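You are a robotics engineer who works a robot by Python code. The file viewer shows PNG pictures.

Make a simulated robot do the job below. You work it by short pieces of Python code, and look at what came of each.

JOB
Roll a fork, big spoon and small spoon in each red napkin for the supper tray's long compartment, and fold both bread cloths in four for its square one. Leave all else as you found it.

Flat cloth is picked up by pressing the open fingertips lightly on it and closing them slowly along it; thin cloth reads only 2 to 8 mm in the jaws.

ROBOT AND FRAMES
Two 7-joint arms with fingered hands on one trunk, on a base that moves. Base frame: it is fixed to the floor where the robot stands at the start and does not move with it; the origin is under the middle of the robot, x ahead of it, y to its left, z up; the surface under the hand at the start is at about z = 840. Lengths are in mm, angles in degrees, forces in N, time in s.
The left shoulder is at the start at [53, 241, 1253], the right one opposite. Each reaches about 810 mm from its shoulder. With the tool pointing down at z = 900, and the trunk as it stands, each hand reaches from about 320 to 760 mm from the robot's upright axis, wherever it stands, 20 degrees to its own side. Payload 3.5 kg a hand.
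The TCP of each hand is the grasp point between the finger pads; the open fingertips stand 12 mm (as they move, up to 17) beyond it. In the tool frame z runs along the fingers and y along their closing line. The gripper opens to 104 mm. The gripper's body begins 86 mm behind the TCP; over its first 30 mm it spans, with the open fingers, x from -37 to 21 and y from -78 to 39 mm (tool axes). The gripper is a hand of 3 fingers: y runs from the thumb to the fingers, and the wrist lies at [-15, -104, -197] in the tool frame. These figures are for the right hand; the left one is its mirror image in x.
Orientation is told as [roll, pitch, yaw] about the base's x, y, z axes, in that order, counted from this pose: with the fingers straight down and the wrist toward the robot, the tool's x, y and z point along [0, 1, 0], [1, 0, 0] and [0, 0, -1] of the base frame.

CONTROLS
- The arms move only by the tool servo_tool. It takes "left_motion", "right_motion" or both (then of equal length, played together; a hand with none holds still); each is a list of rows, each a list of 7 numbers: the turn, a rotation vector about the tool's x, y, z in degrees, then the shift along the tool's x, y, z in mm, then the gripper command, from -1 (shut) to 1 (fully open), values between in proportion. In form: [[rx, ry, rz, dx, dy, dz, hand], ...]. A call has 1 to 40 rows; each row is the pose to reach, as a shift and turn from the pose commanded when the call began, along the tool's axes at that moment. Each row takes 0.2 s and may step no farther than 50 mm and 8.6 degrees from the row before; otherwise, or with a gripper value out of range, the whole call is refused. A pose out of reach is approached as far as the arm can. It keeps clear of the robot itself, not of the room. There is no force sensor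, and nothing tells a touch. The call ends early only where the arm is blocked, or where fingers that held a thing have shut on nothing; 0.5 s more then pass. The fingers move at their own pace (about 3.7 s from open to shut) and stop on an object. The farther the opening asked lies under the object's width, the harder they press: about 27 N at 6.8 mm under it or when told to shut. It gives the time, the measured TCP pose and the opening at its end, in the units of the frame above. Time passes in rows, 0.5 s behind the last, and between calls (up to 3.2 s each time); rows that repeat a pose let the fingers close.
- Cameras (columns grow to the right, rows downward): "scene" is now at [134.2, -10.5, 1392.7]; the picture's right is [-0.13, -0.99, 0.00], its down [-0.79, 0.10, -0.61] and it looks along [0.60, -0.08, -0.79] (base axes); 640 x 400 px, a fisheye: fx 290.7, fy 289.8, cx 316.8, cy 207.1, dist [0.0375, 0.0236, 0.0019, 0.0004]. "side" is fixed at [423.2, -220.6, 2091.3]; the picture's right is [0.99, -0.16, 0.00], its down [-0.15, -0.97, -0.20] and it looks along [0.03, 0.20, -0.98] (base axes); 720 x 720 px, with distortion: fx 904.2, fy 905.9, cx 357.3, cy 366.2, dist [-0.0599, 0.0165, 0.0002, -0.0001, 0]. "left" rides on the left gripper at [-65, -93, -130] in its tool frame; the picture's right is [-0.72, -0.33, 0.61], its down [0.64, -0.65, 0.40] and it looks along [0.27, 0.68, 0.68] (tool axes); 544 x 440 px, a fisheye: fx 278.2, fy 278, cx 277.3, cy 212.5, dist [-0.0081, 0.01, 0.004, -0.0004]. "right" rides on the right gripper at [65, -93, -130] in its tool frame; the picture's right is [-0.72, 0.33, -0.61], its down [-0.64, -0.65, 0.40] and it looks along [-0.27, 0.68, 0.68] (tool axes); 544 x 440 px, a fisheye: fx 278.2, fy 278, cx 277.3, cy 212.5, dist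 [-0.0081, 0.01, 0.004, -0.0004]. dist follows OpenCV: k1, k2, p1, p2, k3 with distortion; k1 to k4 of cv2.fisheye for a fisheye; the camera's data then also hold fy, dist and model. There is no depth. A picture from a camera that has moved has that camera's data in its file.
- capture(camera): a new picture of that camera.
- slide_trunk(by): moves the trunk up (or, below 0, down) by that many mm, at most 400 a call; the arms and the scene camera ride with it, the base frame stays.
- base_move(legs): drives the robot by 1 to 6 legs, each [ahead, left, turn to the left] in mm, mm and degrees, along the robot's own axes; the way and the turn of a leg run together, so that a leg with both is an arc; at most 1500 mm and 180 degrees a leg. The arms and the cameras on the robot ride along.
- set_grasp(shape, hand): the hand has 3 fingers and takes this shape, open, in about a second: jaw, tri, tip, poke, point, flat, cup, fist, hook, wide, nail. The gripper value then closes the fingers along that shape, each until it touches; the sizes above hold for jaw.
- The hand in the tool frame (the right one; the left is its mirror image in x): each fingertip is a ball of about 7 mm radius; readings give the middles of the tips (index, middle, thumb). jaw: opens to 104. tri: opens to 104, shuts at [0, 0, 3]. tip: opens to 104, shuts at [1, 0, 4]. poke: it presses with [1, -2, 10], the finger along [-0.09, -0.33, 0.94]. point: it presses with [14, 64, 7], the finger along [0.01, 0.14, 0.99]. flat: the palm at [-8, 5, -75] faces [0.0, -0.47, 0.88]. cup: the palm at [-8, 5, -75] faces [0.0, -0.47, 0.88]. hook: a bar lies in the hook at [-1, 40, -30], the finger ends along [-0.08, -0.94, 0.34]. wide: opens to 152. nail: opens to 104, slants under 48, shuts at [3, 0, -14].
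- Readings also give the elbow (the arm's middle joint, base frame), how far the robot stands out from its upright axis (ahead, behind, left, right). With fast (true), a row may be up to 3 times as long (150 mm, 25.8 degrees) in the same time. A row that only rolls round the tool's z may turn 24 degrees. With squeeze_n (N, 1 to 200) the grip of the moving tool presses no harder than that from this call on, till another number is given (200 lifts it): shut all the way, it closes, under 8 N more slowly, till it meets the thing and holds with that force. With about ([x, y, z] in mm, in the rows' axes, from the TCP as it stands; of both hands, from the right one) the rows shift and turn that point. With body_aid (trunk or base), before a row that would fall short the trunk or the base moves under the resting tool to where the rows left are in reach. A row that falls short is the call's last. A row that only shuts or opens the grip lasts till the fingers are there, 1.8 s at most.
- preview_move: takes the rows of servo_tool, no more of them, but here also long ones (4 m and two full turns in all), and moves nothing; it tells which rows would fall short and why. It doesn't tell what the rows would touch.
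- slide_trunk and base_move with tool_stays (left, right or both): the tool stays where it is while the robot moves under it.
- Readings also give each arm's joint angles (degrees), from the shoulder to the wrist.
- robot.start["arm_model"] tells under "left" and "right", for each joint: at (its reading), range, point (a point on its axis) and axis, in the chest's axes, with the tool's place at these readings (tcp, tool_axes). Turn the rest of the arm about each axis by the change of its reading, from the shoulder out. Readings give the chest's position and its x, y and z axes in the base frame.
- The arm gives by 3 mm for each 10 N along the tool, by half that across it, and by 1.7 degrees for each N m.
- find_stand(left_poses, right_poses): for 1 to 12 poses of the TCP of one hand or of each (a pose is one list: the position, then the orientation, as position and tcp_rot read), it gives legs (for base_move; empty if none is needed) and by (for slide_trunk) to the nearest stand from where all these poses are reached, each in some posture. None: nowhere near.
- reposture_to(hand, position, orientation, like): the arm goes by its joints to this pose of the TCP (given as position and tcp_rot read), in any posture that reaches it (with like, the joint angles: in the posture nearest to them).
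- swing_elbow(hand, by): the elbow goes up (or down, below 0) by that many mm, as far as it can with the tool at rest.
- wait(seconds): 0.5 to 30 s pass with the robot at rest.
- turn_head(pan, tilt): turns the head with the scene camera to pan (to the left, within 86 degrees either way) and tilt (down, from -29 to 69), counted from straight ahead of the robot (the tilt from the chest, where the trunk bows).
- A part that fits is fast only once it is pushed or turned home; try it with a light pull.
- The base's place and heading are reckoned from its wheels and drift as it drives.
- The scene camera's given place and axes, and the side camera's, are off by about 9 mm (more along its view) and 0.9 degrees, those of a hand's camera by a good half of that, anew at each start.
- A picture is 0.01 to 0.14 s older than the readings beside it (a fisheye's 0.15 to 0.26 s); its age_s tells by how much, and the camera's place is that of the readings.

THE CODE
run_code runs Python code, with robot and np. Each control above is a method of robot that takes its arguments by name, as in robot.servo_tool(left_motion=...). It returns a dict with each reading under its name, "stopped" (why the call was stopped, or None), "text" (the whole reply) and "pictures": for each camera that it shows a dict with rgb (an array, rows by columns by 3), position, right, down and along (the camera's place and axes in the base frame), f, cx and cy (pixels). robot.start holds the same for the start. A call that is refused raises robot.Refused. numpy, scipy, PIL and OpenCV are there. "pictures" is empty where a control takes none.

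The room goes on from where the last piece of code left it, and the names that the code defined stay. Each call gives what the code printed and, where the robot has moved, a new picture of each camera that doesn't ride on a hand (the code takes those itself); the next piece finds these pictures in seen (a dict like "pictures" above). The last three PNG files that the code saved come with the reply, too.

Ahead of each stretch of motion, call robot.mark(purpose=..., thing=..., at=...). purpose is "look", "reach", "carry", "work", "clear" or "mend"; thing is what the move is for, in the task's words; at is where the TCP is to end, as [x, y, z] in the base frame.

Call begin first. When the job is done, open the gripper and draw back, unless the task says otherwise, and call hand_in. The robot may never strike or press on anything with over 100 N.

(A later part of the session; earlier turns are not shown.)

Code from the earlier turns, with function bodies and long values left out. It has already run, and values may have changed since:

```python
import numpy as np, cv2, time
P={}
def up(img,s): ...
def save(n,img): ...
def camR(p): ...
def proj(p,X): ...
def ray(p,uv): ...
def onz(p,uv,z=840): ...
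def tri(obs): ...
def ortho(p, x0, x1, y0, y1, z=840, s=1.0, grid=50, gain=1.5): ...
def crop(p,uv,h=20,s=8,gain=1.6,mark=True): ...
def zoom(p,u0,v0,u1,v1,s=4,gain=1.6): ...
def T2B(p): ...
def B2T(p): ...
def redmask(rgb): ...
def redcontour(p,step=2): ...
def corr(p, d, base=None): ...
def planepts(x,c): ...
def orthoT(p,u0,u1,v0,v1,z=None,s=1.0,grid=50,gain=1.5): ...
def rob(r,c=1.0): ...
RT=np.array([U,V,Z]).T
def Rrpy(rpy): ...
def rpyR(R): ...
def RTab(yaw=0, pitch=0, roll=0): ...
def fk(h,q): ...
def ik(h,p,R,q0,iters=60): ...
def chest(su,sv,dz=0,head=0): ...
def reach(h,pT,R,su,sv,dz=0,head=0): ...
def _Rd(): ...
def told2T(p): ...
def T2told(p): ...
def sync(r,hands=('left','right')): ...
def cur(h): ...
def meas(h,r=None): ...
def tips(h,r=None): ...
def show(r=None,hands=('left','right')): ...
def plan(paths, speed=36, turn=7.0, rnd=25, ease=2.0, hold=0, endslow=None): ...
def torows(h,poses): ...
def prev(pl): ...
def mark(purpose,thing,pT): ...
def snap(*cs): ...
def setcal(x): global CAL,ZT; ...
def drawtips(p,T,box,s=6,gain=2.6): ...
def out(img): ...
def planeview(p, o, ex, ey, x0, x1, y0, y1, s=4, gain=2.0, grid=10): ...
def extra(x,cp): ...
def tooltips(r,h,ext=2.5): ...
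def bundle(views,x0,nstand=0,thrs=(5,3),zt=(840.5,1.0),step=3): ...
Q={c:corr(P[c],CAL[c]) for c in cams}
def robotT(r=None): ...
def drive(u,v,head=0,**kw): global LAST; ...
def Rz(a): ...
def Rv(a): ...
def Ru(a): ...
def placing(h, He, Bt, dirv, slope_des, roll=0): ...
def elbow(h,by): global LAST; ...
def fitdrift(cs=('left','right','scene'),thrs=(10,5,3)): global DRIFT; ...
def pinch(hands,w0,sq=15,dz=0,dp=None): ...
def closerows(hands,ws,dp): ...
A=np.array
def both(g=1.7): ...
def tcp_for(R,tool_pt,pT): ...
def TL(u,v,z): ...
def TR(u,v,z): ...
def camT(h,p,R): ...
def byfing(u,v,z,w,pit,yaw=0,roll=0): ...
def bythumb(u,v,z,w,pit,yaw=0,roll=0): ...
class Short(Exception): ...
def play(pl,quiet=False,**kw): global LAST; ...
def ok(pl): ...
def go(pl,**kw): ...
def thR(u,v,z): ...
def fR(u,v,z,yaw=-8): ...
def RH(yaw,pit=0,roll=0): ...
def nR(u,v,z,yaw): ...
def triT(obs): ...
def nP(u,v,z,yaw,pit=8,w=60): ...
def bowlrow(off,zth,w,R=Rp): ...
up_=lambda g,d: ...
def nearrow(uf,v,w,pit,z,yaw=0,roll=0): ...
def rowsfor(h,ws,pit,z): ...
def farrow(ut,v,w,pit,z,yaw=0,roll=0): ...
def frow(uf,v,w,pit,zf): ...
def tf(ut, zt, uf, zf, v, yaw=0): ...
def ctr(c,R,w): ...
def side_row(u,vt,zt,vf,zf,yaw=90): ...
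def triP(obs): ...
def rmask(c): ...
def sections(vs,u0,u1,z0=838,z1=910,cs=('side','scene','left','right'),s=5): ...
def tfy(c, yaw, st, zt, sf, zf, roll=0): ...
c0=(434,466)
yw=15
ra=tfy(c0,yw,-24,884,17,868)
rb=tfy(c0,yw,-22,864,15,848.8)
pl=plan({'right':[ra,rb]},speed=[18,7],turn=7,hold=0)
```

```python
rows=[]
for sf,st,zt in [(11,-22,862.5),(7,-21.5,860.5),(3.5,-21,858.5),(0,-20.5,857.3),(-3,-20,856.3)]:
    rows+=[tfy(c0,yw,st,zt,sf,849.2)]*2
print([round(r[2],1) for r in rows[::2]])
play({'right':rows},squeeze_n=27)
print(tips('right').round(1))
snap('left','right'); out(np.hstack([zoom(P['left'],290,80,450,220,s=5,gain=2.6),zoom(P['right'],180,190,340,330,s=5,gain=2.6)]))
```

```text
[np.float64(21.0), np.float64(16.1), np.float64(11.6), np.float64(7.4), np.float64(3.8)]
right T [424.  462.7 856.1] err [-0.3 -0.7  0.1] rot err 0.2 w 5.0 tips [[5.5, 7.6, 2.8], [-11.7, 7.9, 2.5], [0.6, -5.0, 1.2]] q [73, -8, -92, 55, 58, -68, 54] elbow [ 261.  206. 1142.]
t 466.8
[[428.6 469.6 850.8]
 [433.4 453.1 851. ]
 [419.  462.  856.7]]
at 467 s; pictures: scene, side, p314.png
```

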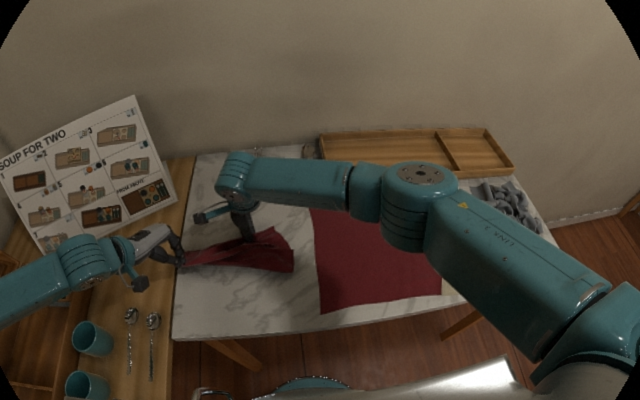

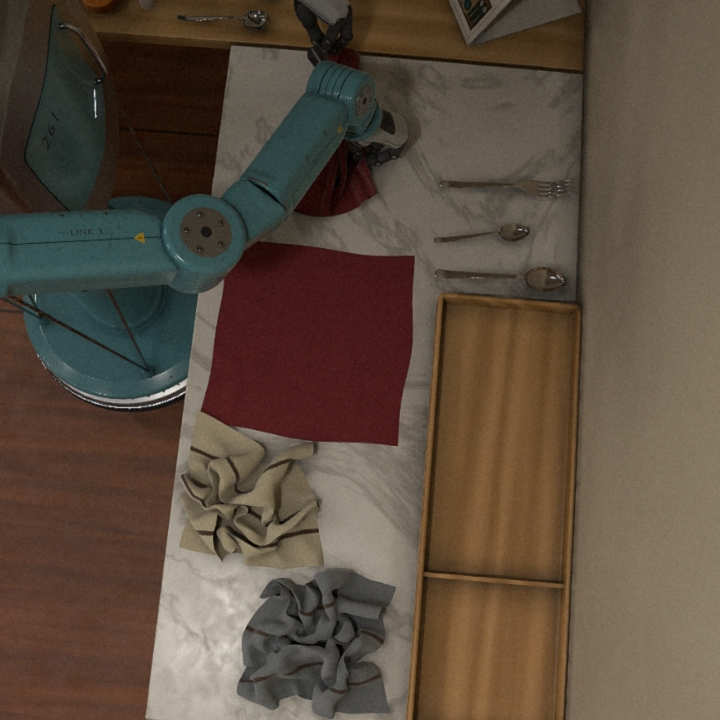

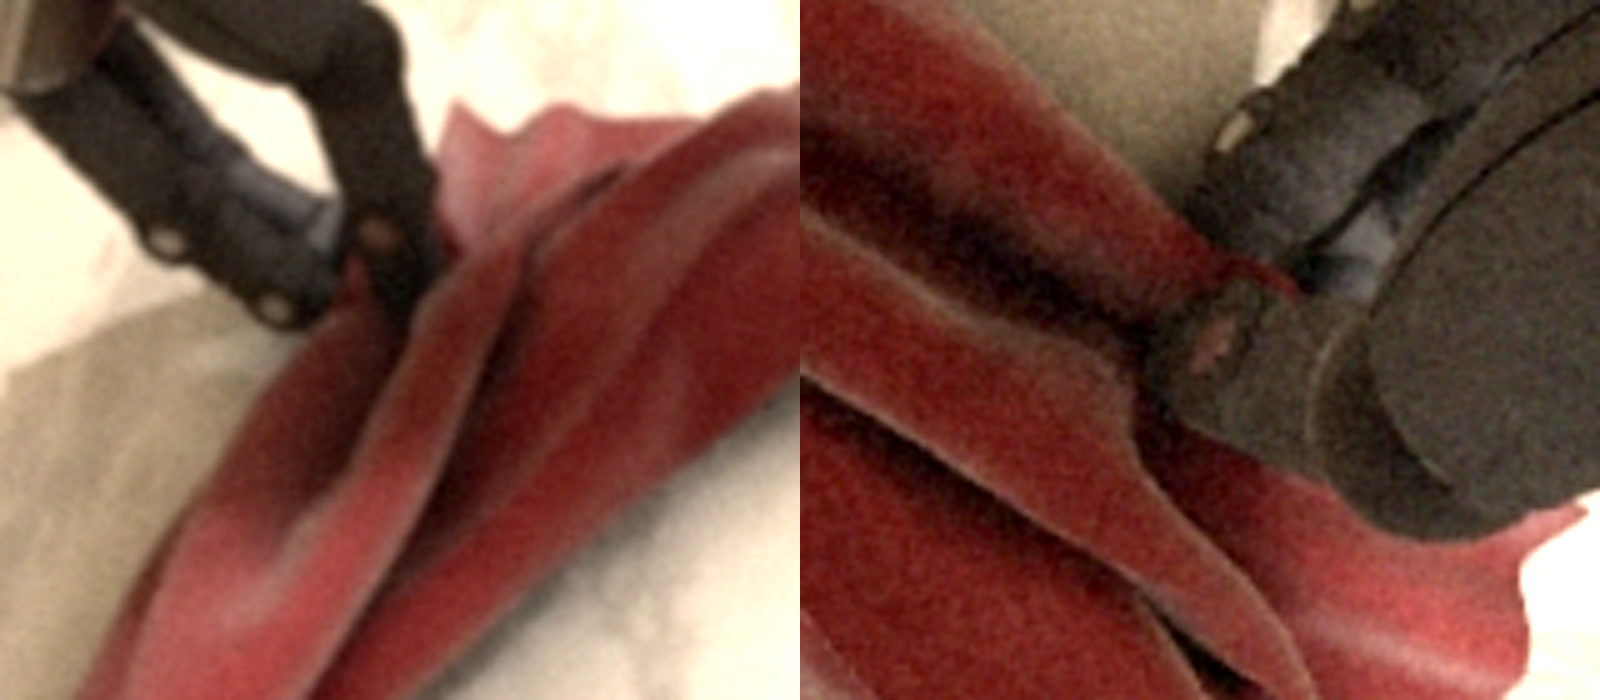

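```python
p,R,w=cur('right')
play({'right':[(p,R,0)]*4},squeeze_n=27)
mark('work','first red napkin, far flap',(412,458,896))
go(plan({'right':[(p+A([0,-1,14]),R,0),((412,458,896),RH(10,18),0)]},speed=[7,10]))
snap('left','right','scene','side'); both(2.3)
```

```text
right T [424.1 462.6 856.1] err [-0.3 -0.8  0.1] rot err 0.2 w 0.9 tips [[8.1, 6.4, 4.2], [-11.6, 3.4, 1.0], [1.1, -3.0, 1.5]] q [73, -8, -92, 55, 58, -68, 54] elbow [ 261.  206. 1142.]
t 468.0
7 rows: every row is in reach
right T [412.2 457.8 896.1] err [ 0.2 -0.2  0.1] rot err 0.4 w 0.9 tips [[8.1, 6.4, 4.2], [-11.6, 3.4, 1.0], [1.1, -3.0, 1.5]] q [76, -3, -91, 69, 55, -76, 66] elbow [ 271.  182. 1156.]
t 469.7
at 470 s; pictures: scene, side, p315.png
```

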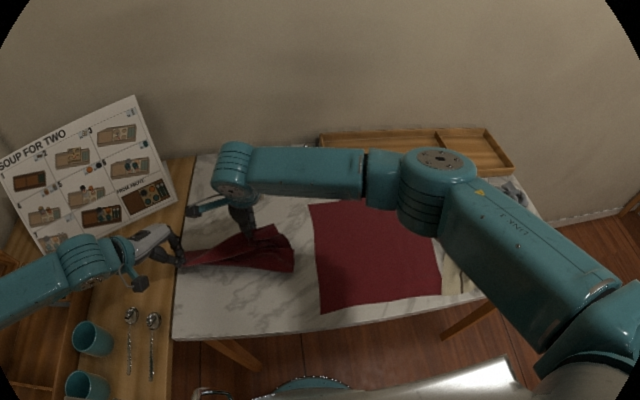

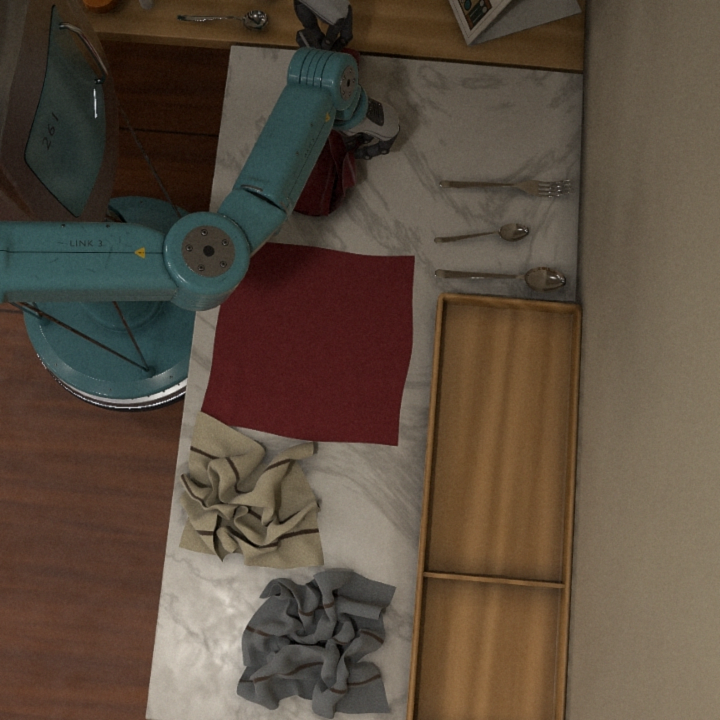

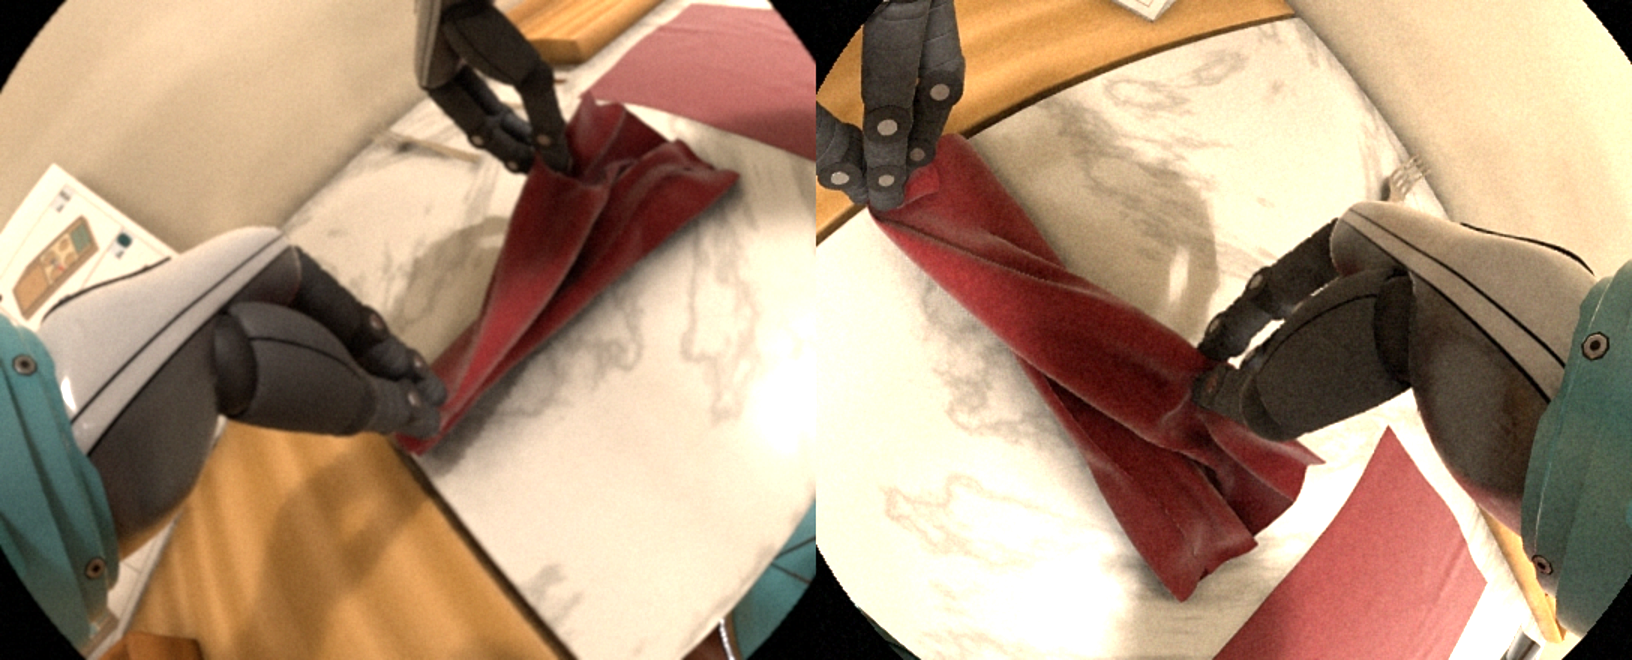

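```python
pL,RL,wL=cur('left')
mark('work','first red napkin, far flap',(362,452,910))
go(plan({'right':[((400,455,916),RH(10,10),0),((362,452,911),RTab(10,0,6),0)],'left':[((356,608,903),RL,0),((353,607,900),RL,0)]},speed=[10,11]))
snap('left','right','scene','side'); both(2.3)
out(orthoT(Q['scene'],260,560,300,700,s=2.5,grid=50,gain=2))
```

```text
8 rows: every row is in reach
right T [362.  451.7 911.1] err [ 0.  -0.3  0.1] rot err 0.2 w 0.9 tips [[8.1, 6.4, 4.2], [-11.6, 3.4, 1.0], [1.1, -3.0, 1.5]] q [74, 9, -97, 103, 29, -79, 94] elbow [ 268.  120. 1140.]
left T [352.3 606.7 898.9] err [-0.7 -0.3 -1.1] rot err 0.5 w 0.0 tips [[-5.9, 1.6, 4.1], [6.4, 6.4, 6.1], [3.2, -5.0, 3.8]] q [44, 69, -68, 125, 34, -45, 58] elbow [  80.  891. 1155.]
t 471.7
at 472 s; pictures: scene, side, p316.png, p317.png
```

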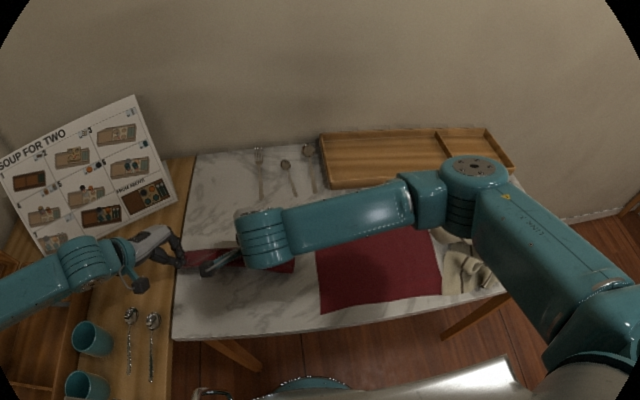

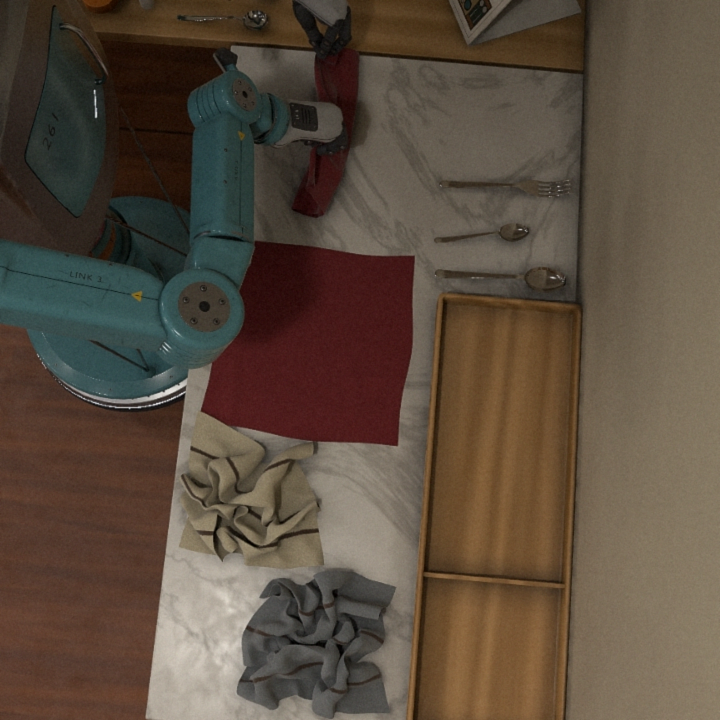

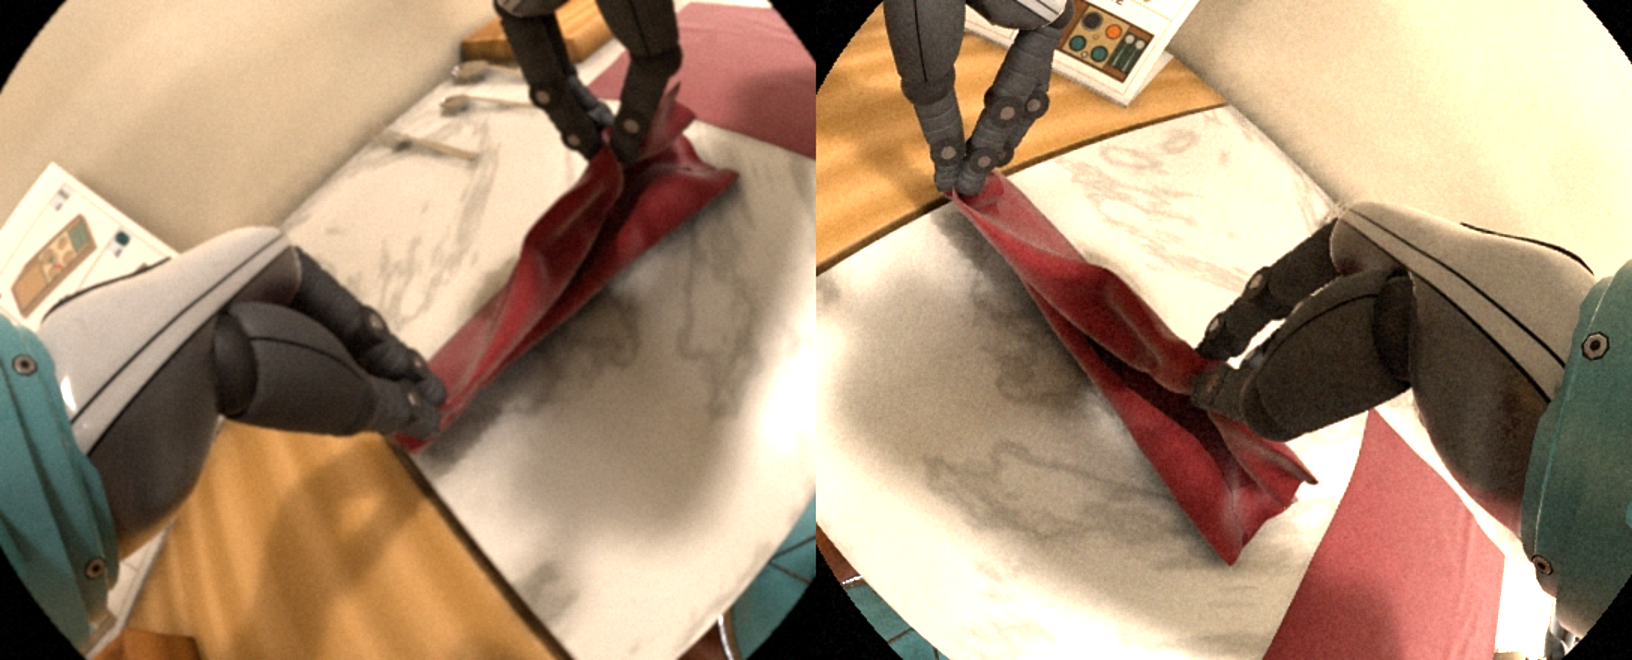

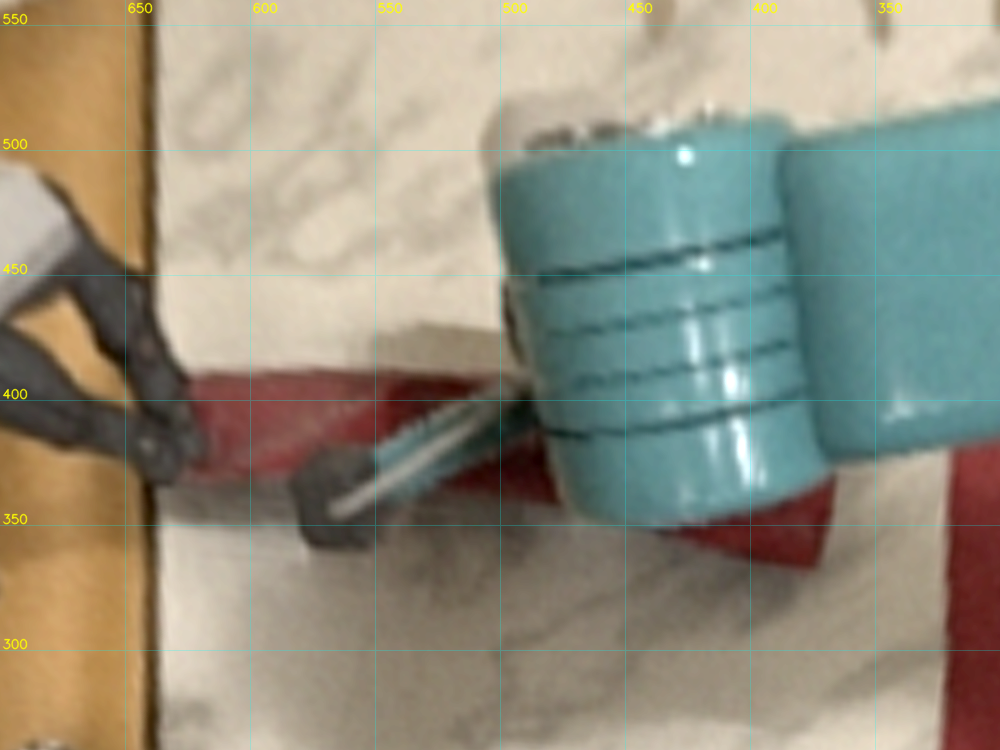

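```python
out(zoom(P['right'],60,90,360,390,s=4,gain=2.6))
out(zoom(P['left'],250,40,510,310,s=4,gain=2.6))
out(orthoT(Q['side'],300,460,350,660,s=4,grid=20,gain=2.6))
```

```text
at 472 s; pictures: p318.png, p319.png, p320.png
```

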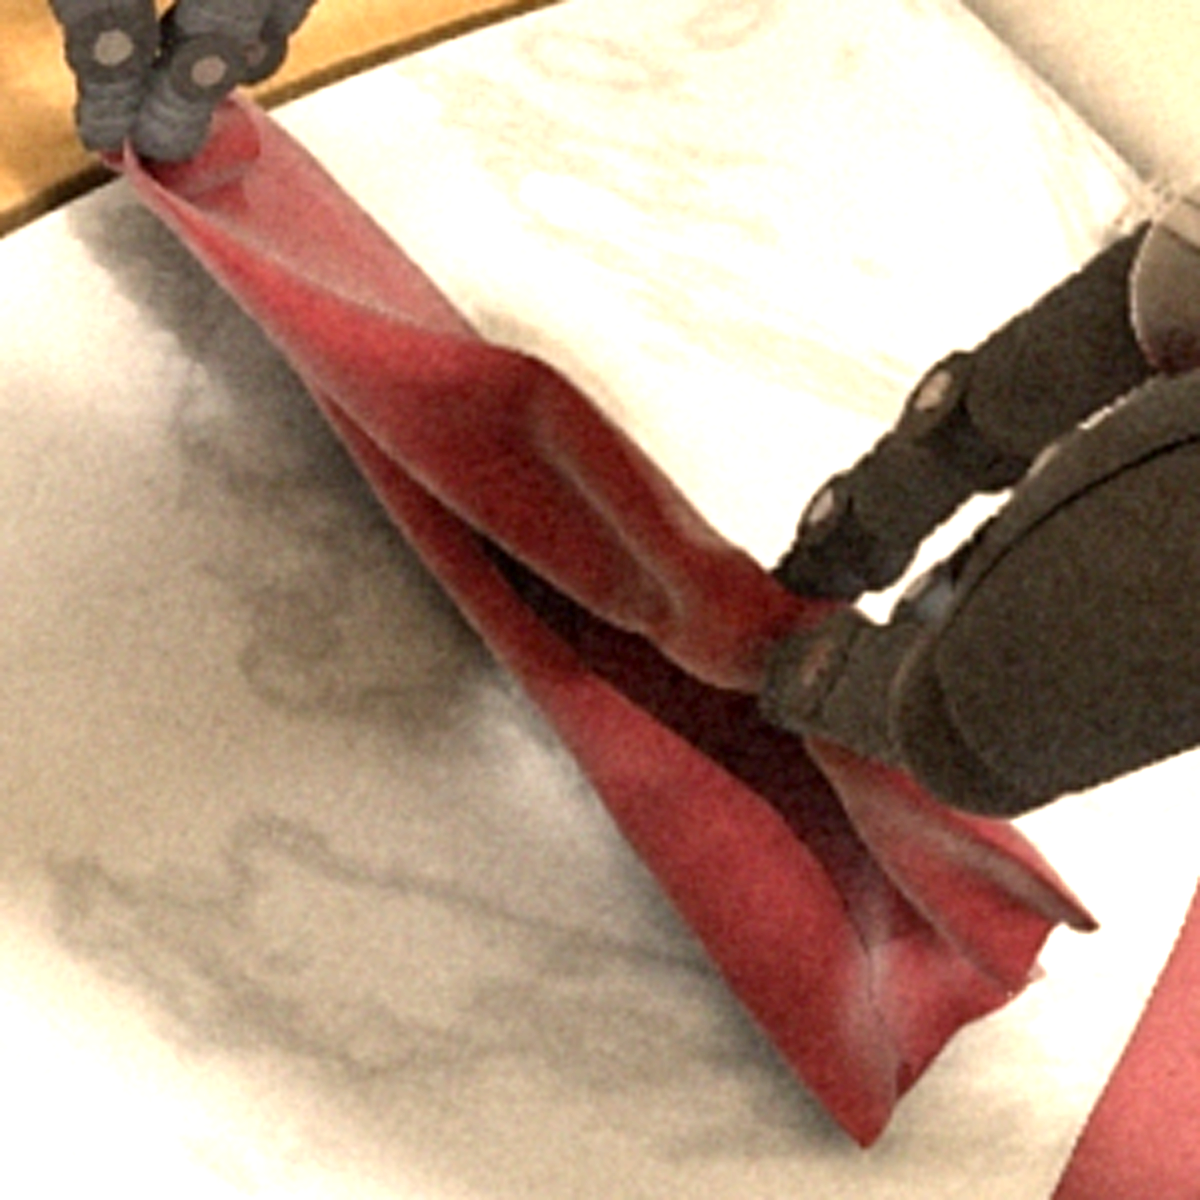

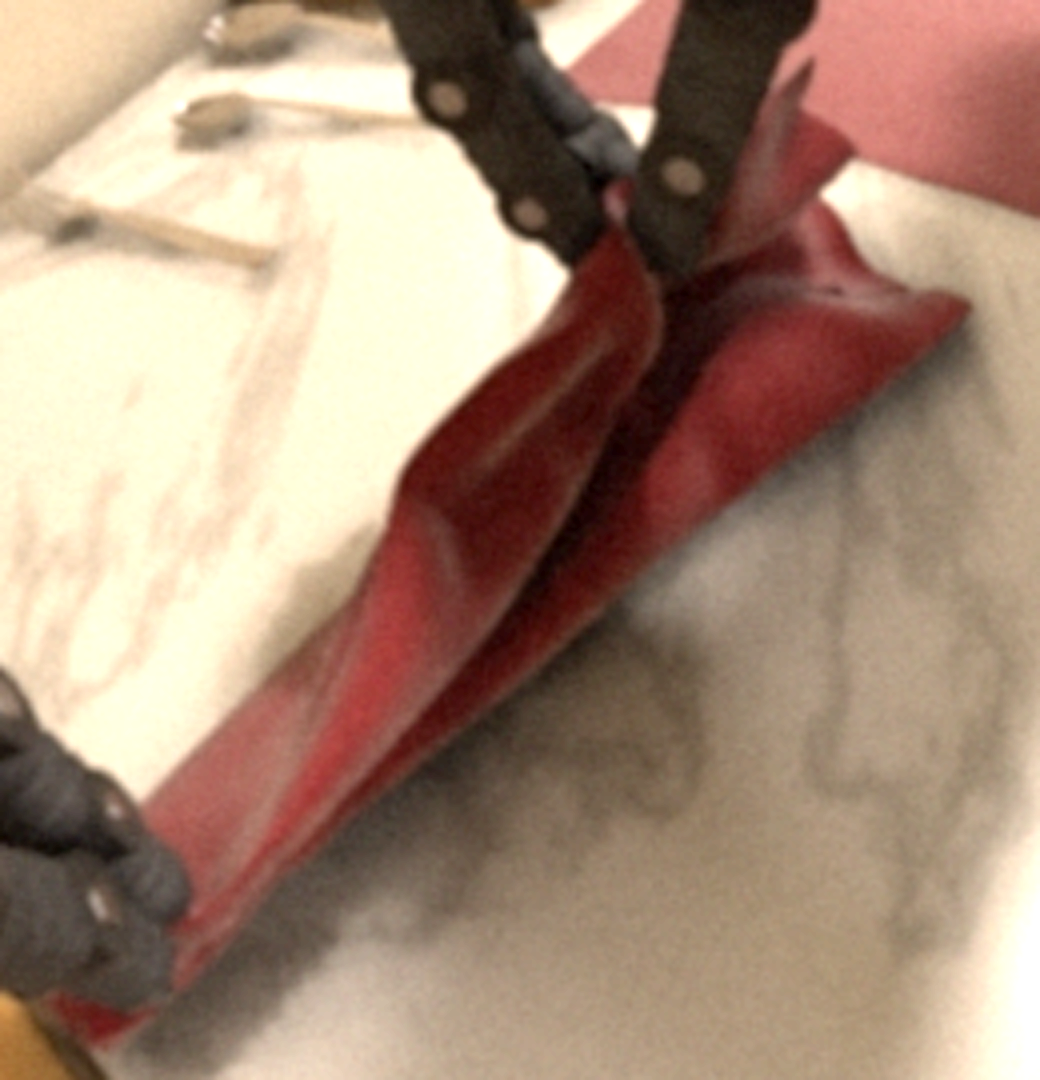

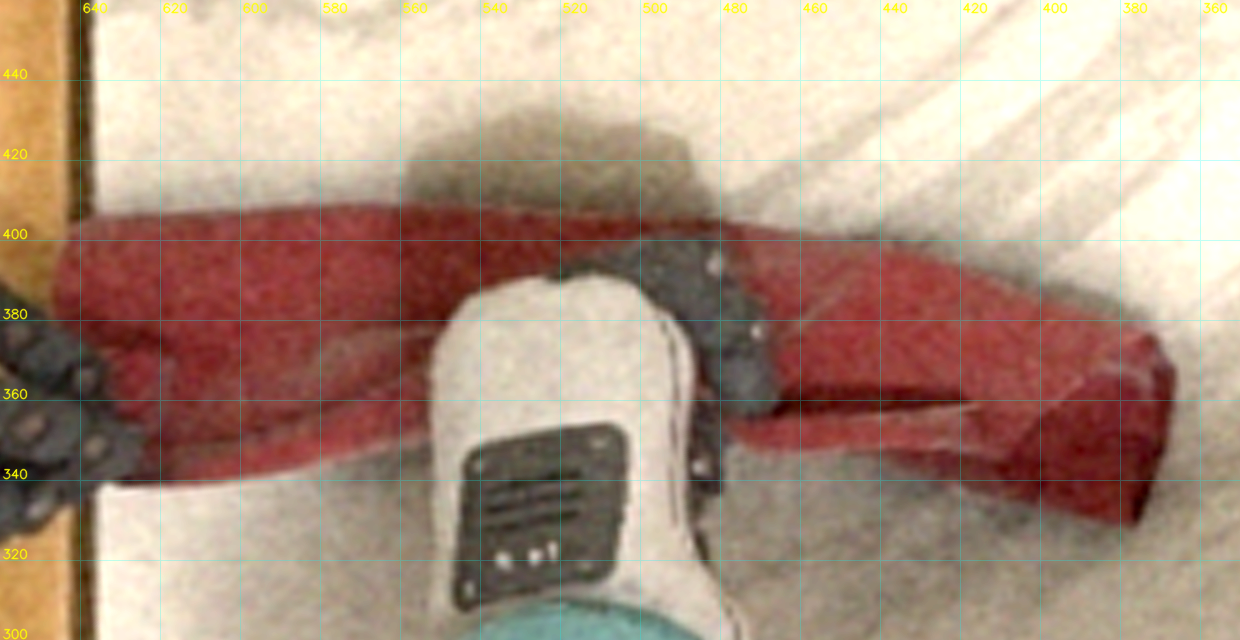

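```python
pl=plan({'right':[((340,452,893),RTab(10,-12,8),0),((324,452,866),RTab(10,-22,8),0)],'left':[((335,607,886),RTab(-15,-12,-10),0),((320,607,865),RTab(-15,-22,-10),0)]},speed=[10,9])
mark('work','first red napkin, far flap',(324,452,866))
go(pl)
snap('left','right','scene','side'); both(2.3)
out(orthoT(Q['side'],280,460,350,660,s=4,grid=20,gain=2.6))
```

```text
9 rows: every row is in reach
right T [323.7 451.9 865.6] err [-0.3 -0.1 -0.4] rot err 0.1 w 0.9 tips [[8.1, 6.4, 4.2], [-11.6, 3.4, 1.0], [1.1, -3.0, 1.5]] q [65, 4, -115, 106, -6, -93, 112] elbow [ 242.  145. 1088.]
left T [319.7 606.2 863.9] err [-0.3 -0.8 -1.1] rot err 0.6 w 0.0 tips [[-5.9, 1.6, 4.1], [6.4, 6.4, 6.1], [3.2, -5.0, 3.8]] q [15, 68, -63, 128, -32, -43, 95] elbow [  24.  889. 1120.]
t 474.1
at 474 s; pictures: scene, side, p321.png, p322.png
```

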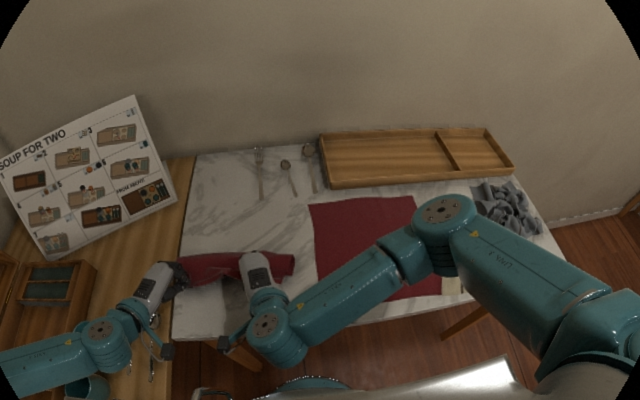

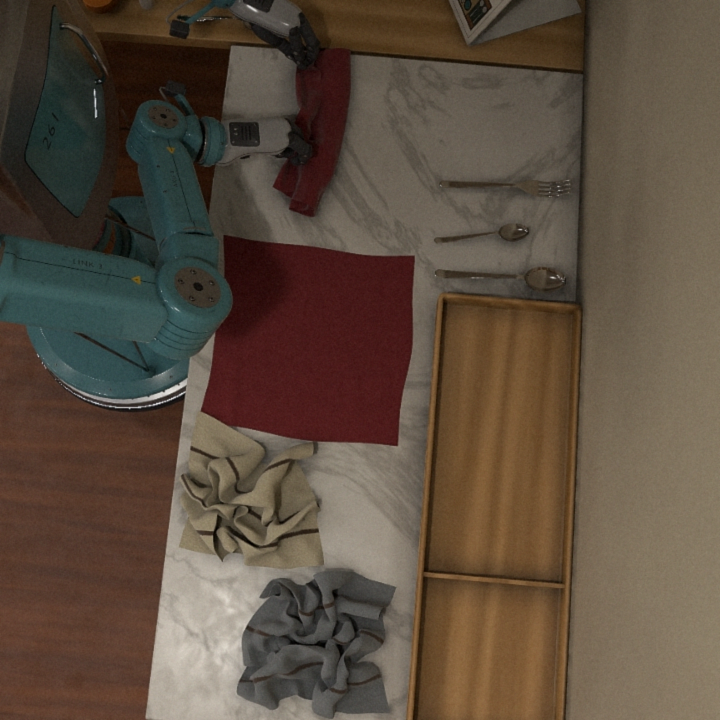

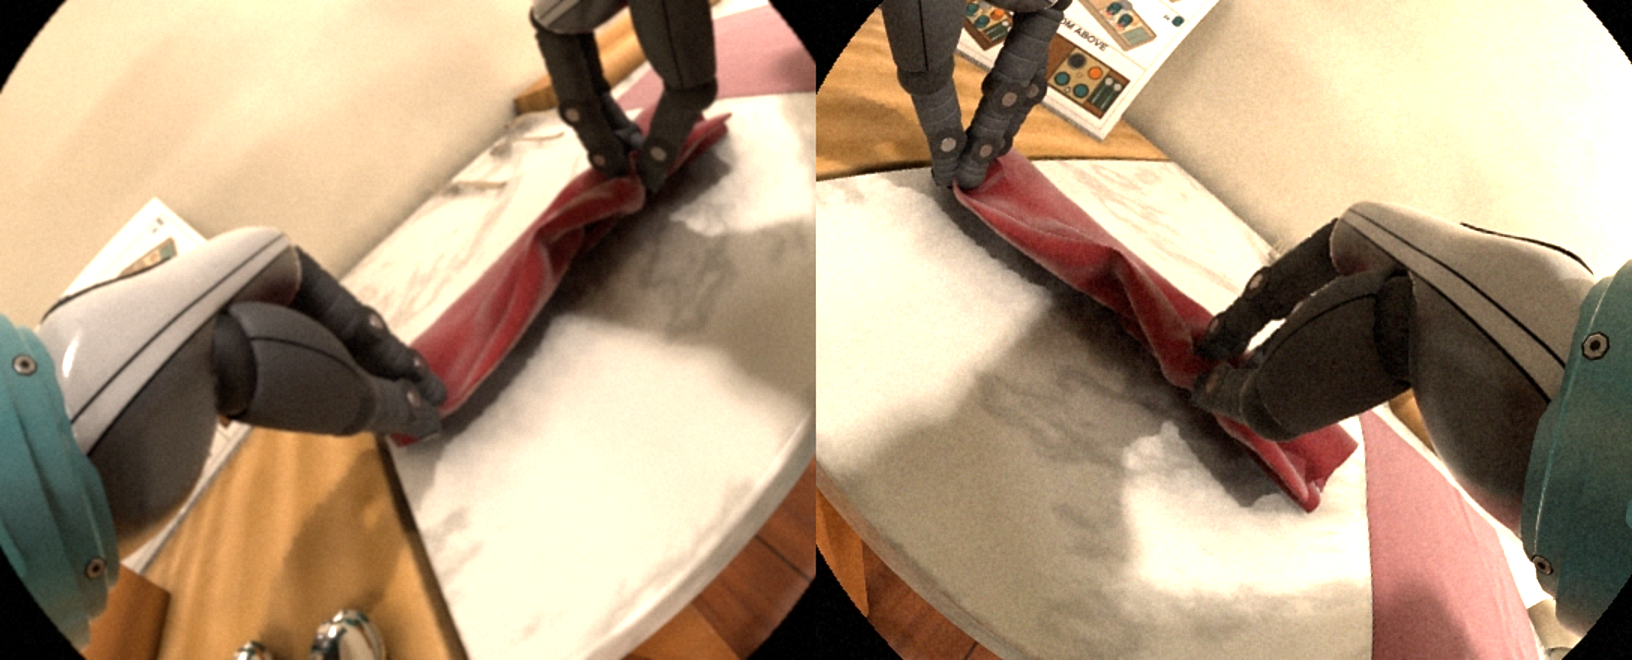

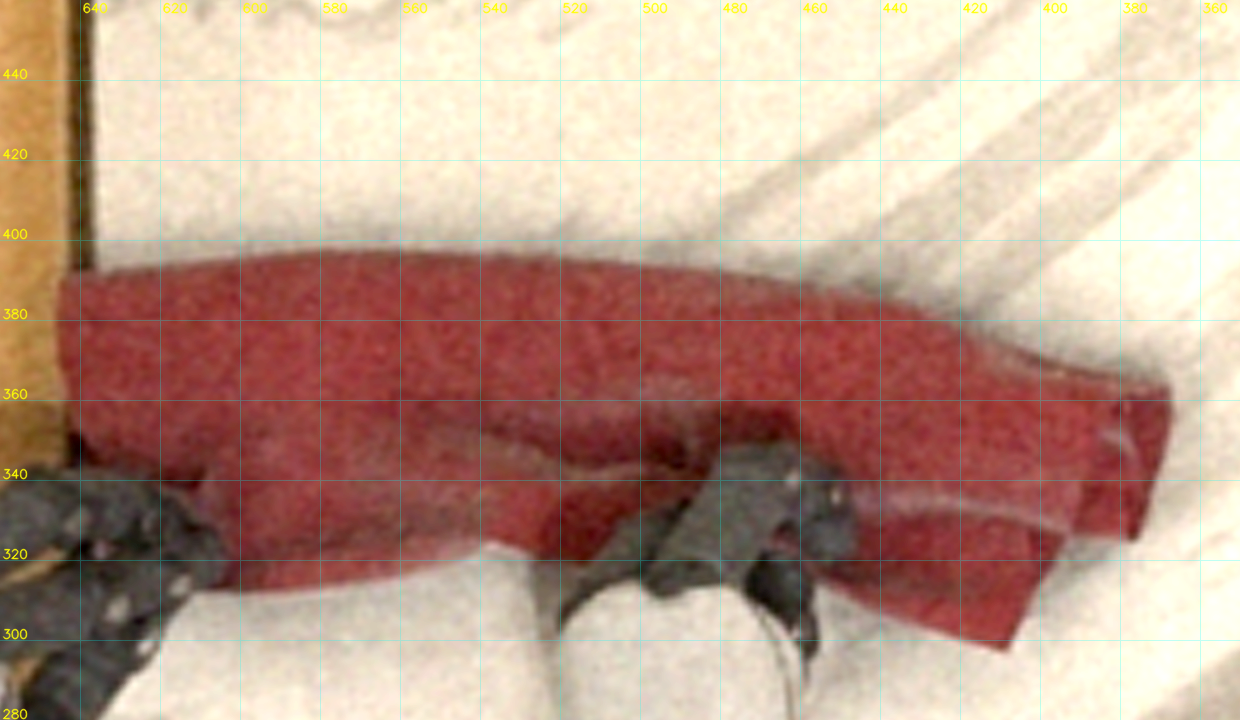

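```python
pR,RR,_=cur('right'); pL,RL,_=cur('left')
pR2=A([321,439,862.]); pL2=A([318,607,862.])
def tT(R): return RT.T@R   # tool axes in T
yR=tT(RR)[:,1]; zR=tT(RR)[:,2]; yL=tT(RL)[:,1]; zL=tT(RL)[:,2]
mark('work','first red napkin, far flap',pR2)
go(plan({'right':[(pR2,RR,0)],'left':[(pL2,RL,0)]},speed=6))
mark('clear','first red napkin',(330,400,925))
pl=plan({'right':[(pR2-5*yR+A([0,0,2]),RR,14),(pR2-6*yR-22*zR,RR,20),((335,385,925),RTab(5,-5,10),30)],
         'left':[(pL2-5*yL+A([0,0,2]),RL,14),(pL2-6*yL-22*zL,RL,20),((345,612,925),RTab(-5,-5,-10),30)]},speed=[4,9,22])
go(pl)
snap('left','right','scene','side'); both(2.0)
out(orthoT(Q['side'],280,460,340,660,s=4,grid=20,gain=2.6))
```

```text
5 rows: every row is in reach
right T [321.  438.9 861.9] err [ 0.  -0.1 -0.1] rot err 0.2 w 0.9 tips [[8.1, 6.4, 4.2], [-11.6, 3.4, 1.0], [1.1, -3.0, 1.5]] q [64, 6, -115, 107, -7, -93, 113] elbow [ 241.  133. 1087.]
left T [317.1 606.4 860.9] err [-0.9 -0.6 -1.1] rot err 0.6 w 0.0 tips [[-5.9, 1.6, 4.1], [6.4, 6.4, 6.1], [3.2, -5.0, 3.8]] q [14, 68, -63, 127, -34, -43, 96] elbow [  23.  889. 1119.]
t 475.6
11 rows: every row is in reach
right T [334.7 384.3 925.1] err [-0.3 -0.7  0.1] rot err 0.1 w 27.9 tips [[5.5, 21.8, 3.8], [-11.1, 22.3, 4.5], [-0.1, -22.9, 2.8]] q [74, 22, -101, 122, 19, -86, 106] elbow [ 256.   53. 1141.]
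left T [344.  611.2 924.1] err [-1.  -0.8 -0.9] rot err 0.3 w 31.0 tips [[-6.0, 22.0, 4.1], [10.9, 21.4, 3.4], [0.5, -22.7, 3.3]] q [36, 70, -60, 133, 22, -55, 73] elbow [  66.  894. 1152.]
t 478.3
at 478 s; pictures: scene, side, p323.png, p324.png
```

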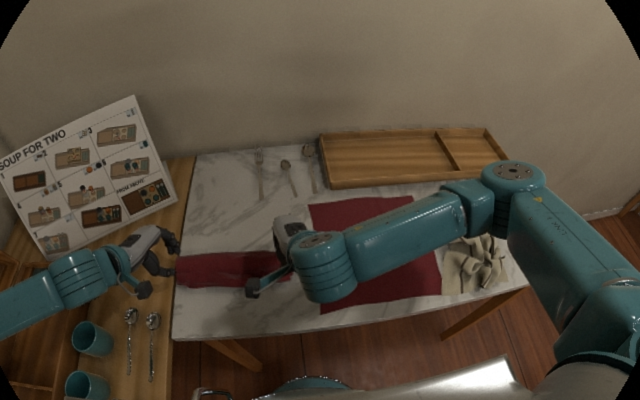

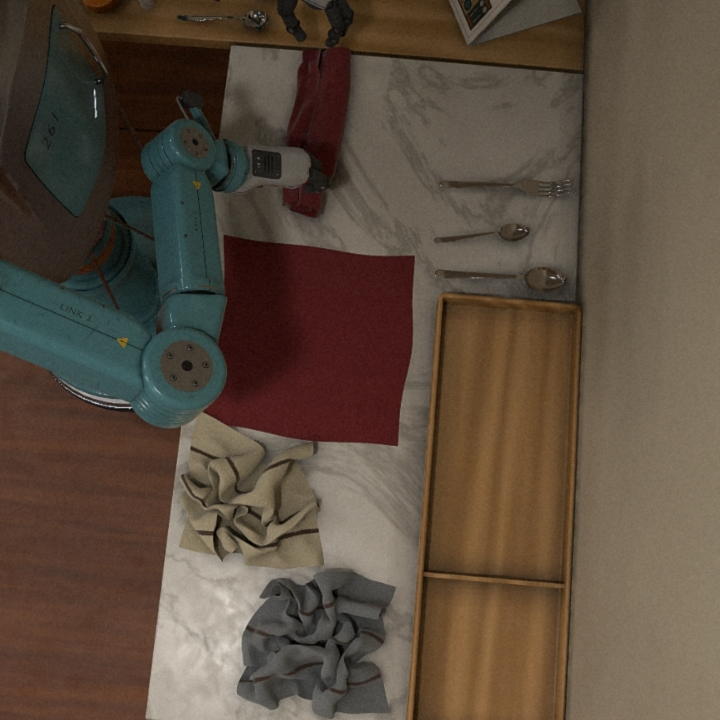

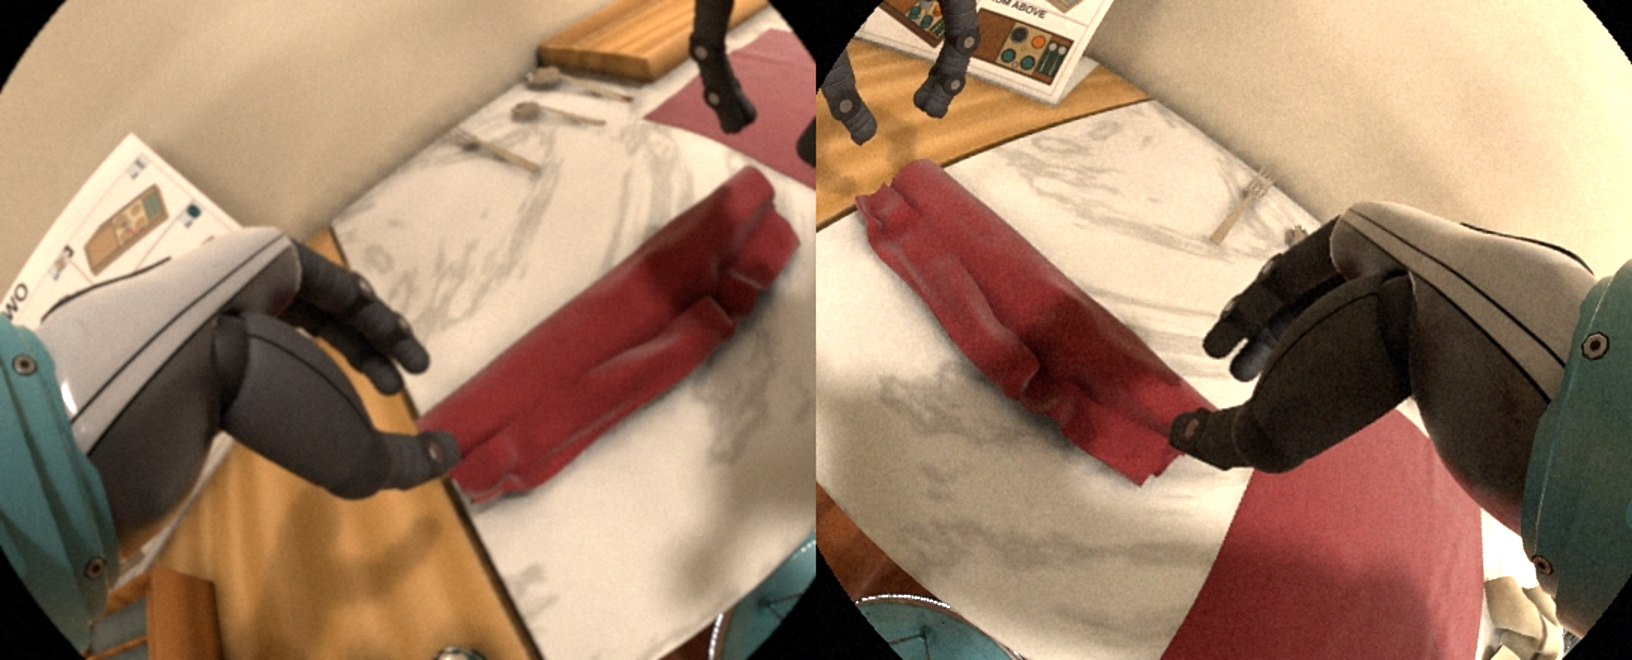

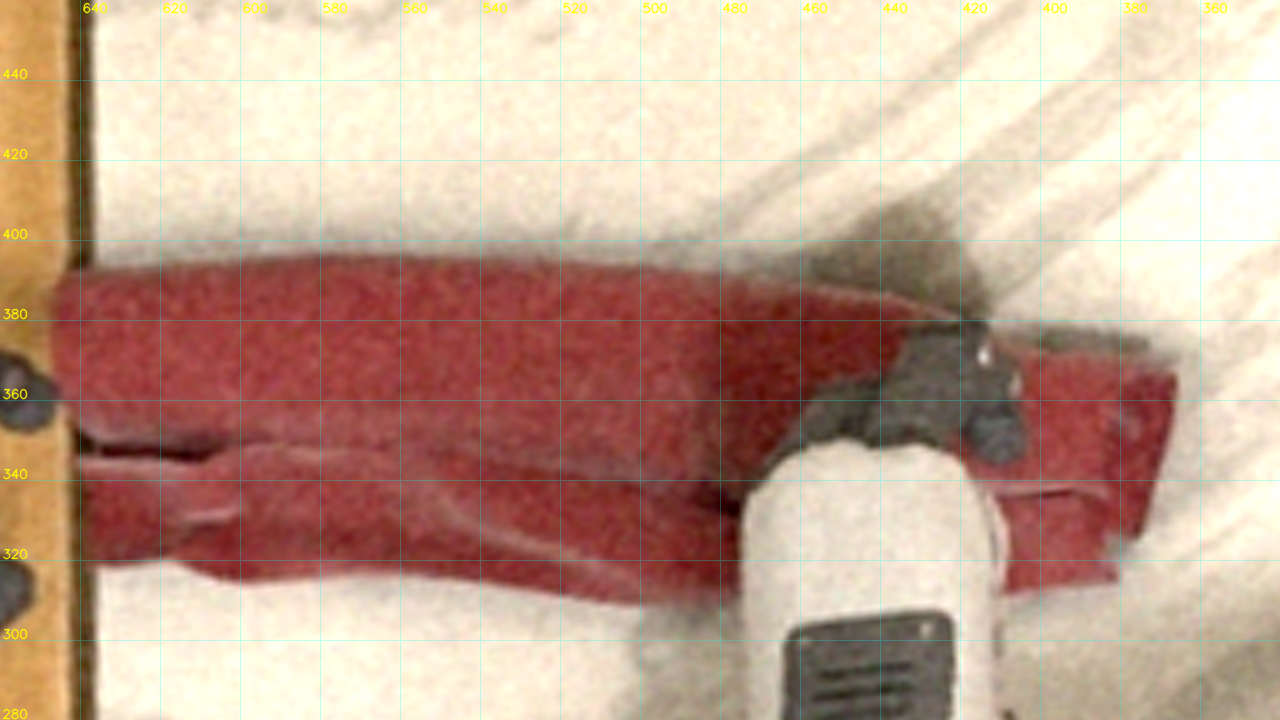

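```python
out(zoom(P['right'],10,90,300,340,s=4,gain=2.4))
out(zoom(P['left'],260,95,544,350,s=4,gain=2.4))
out(sections([385,400,450,520,590,620],300,440))
```

```text
at 478 s; pictures: p325.png, p326.png, p327.png
```

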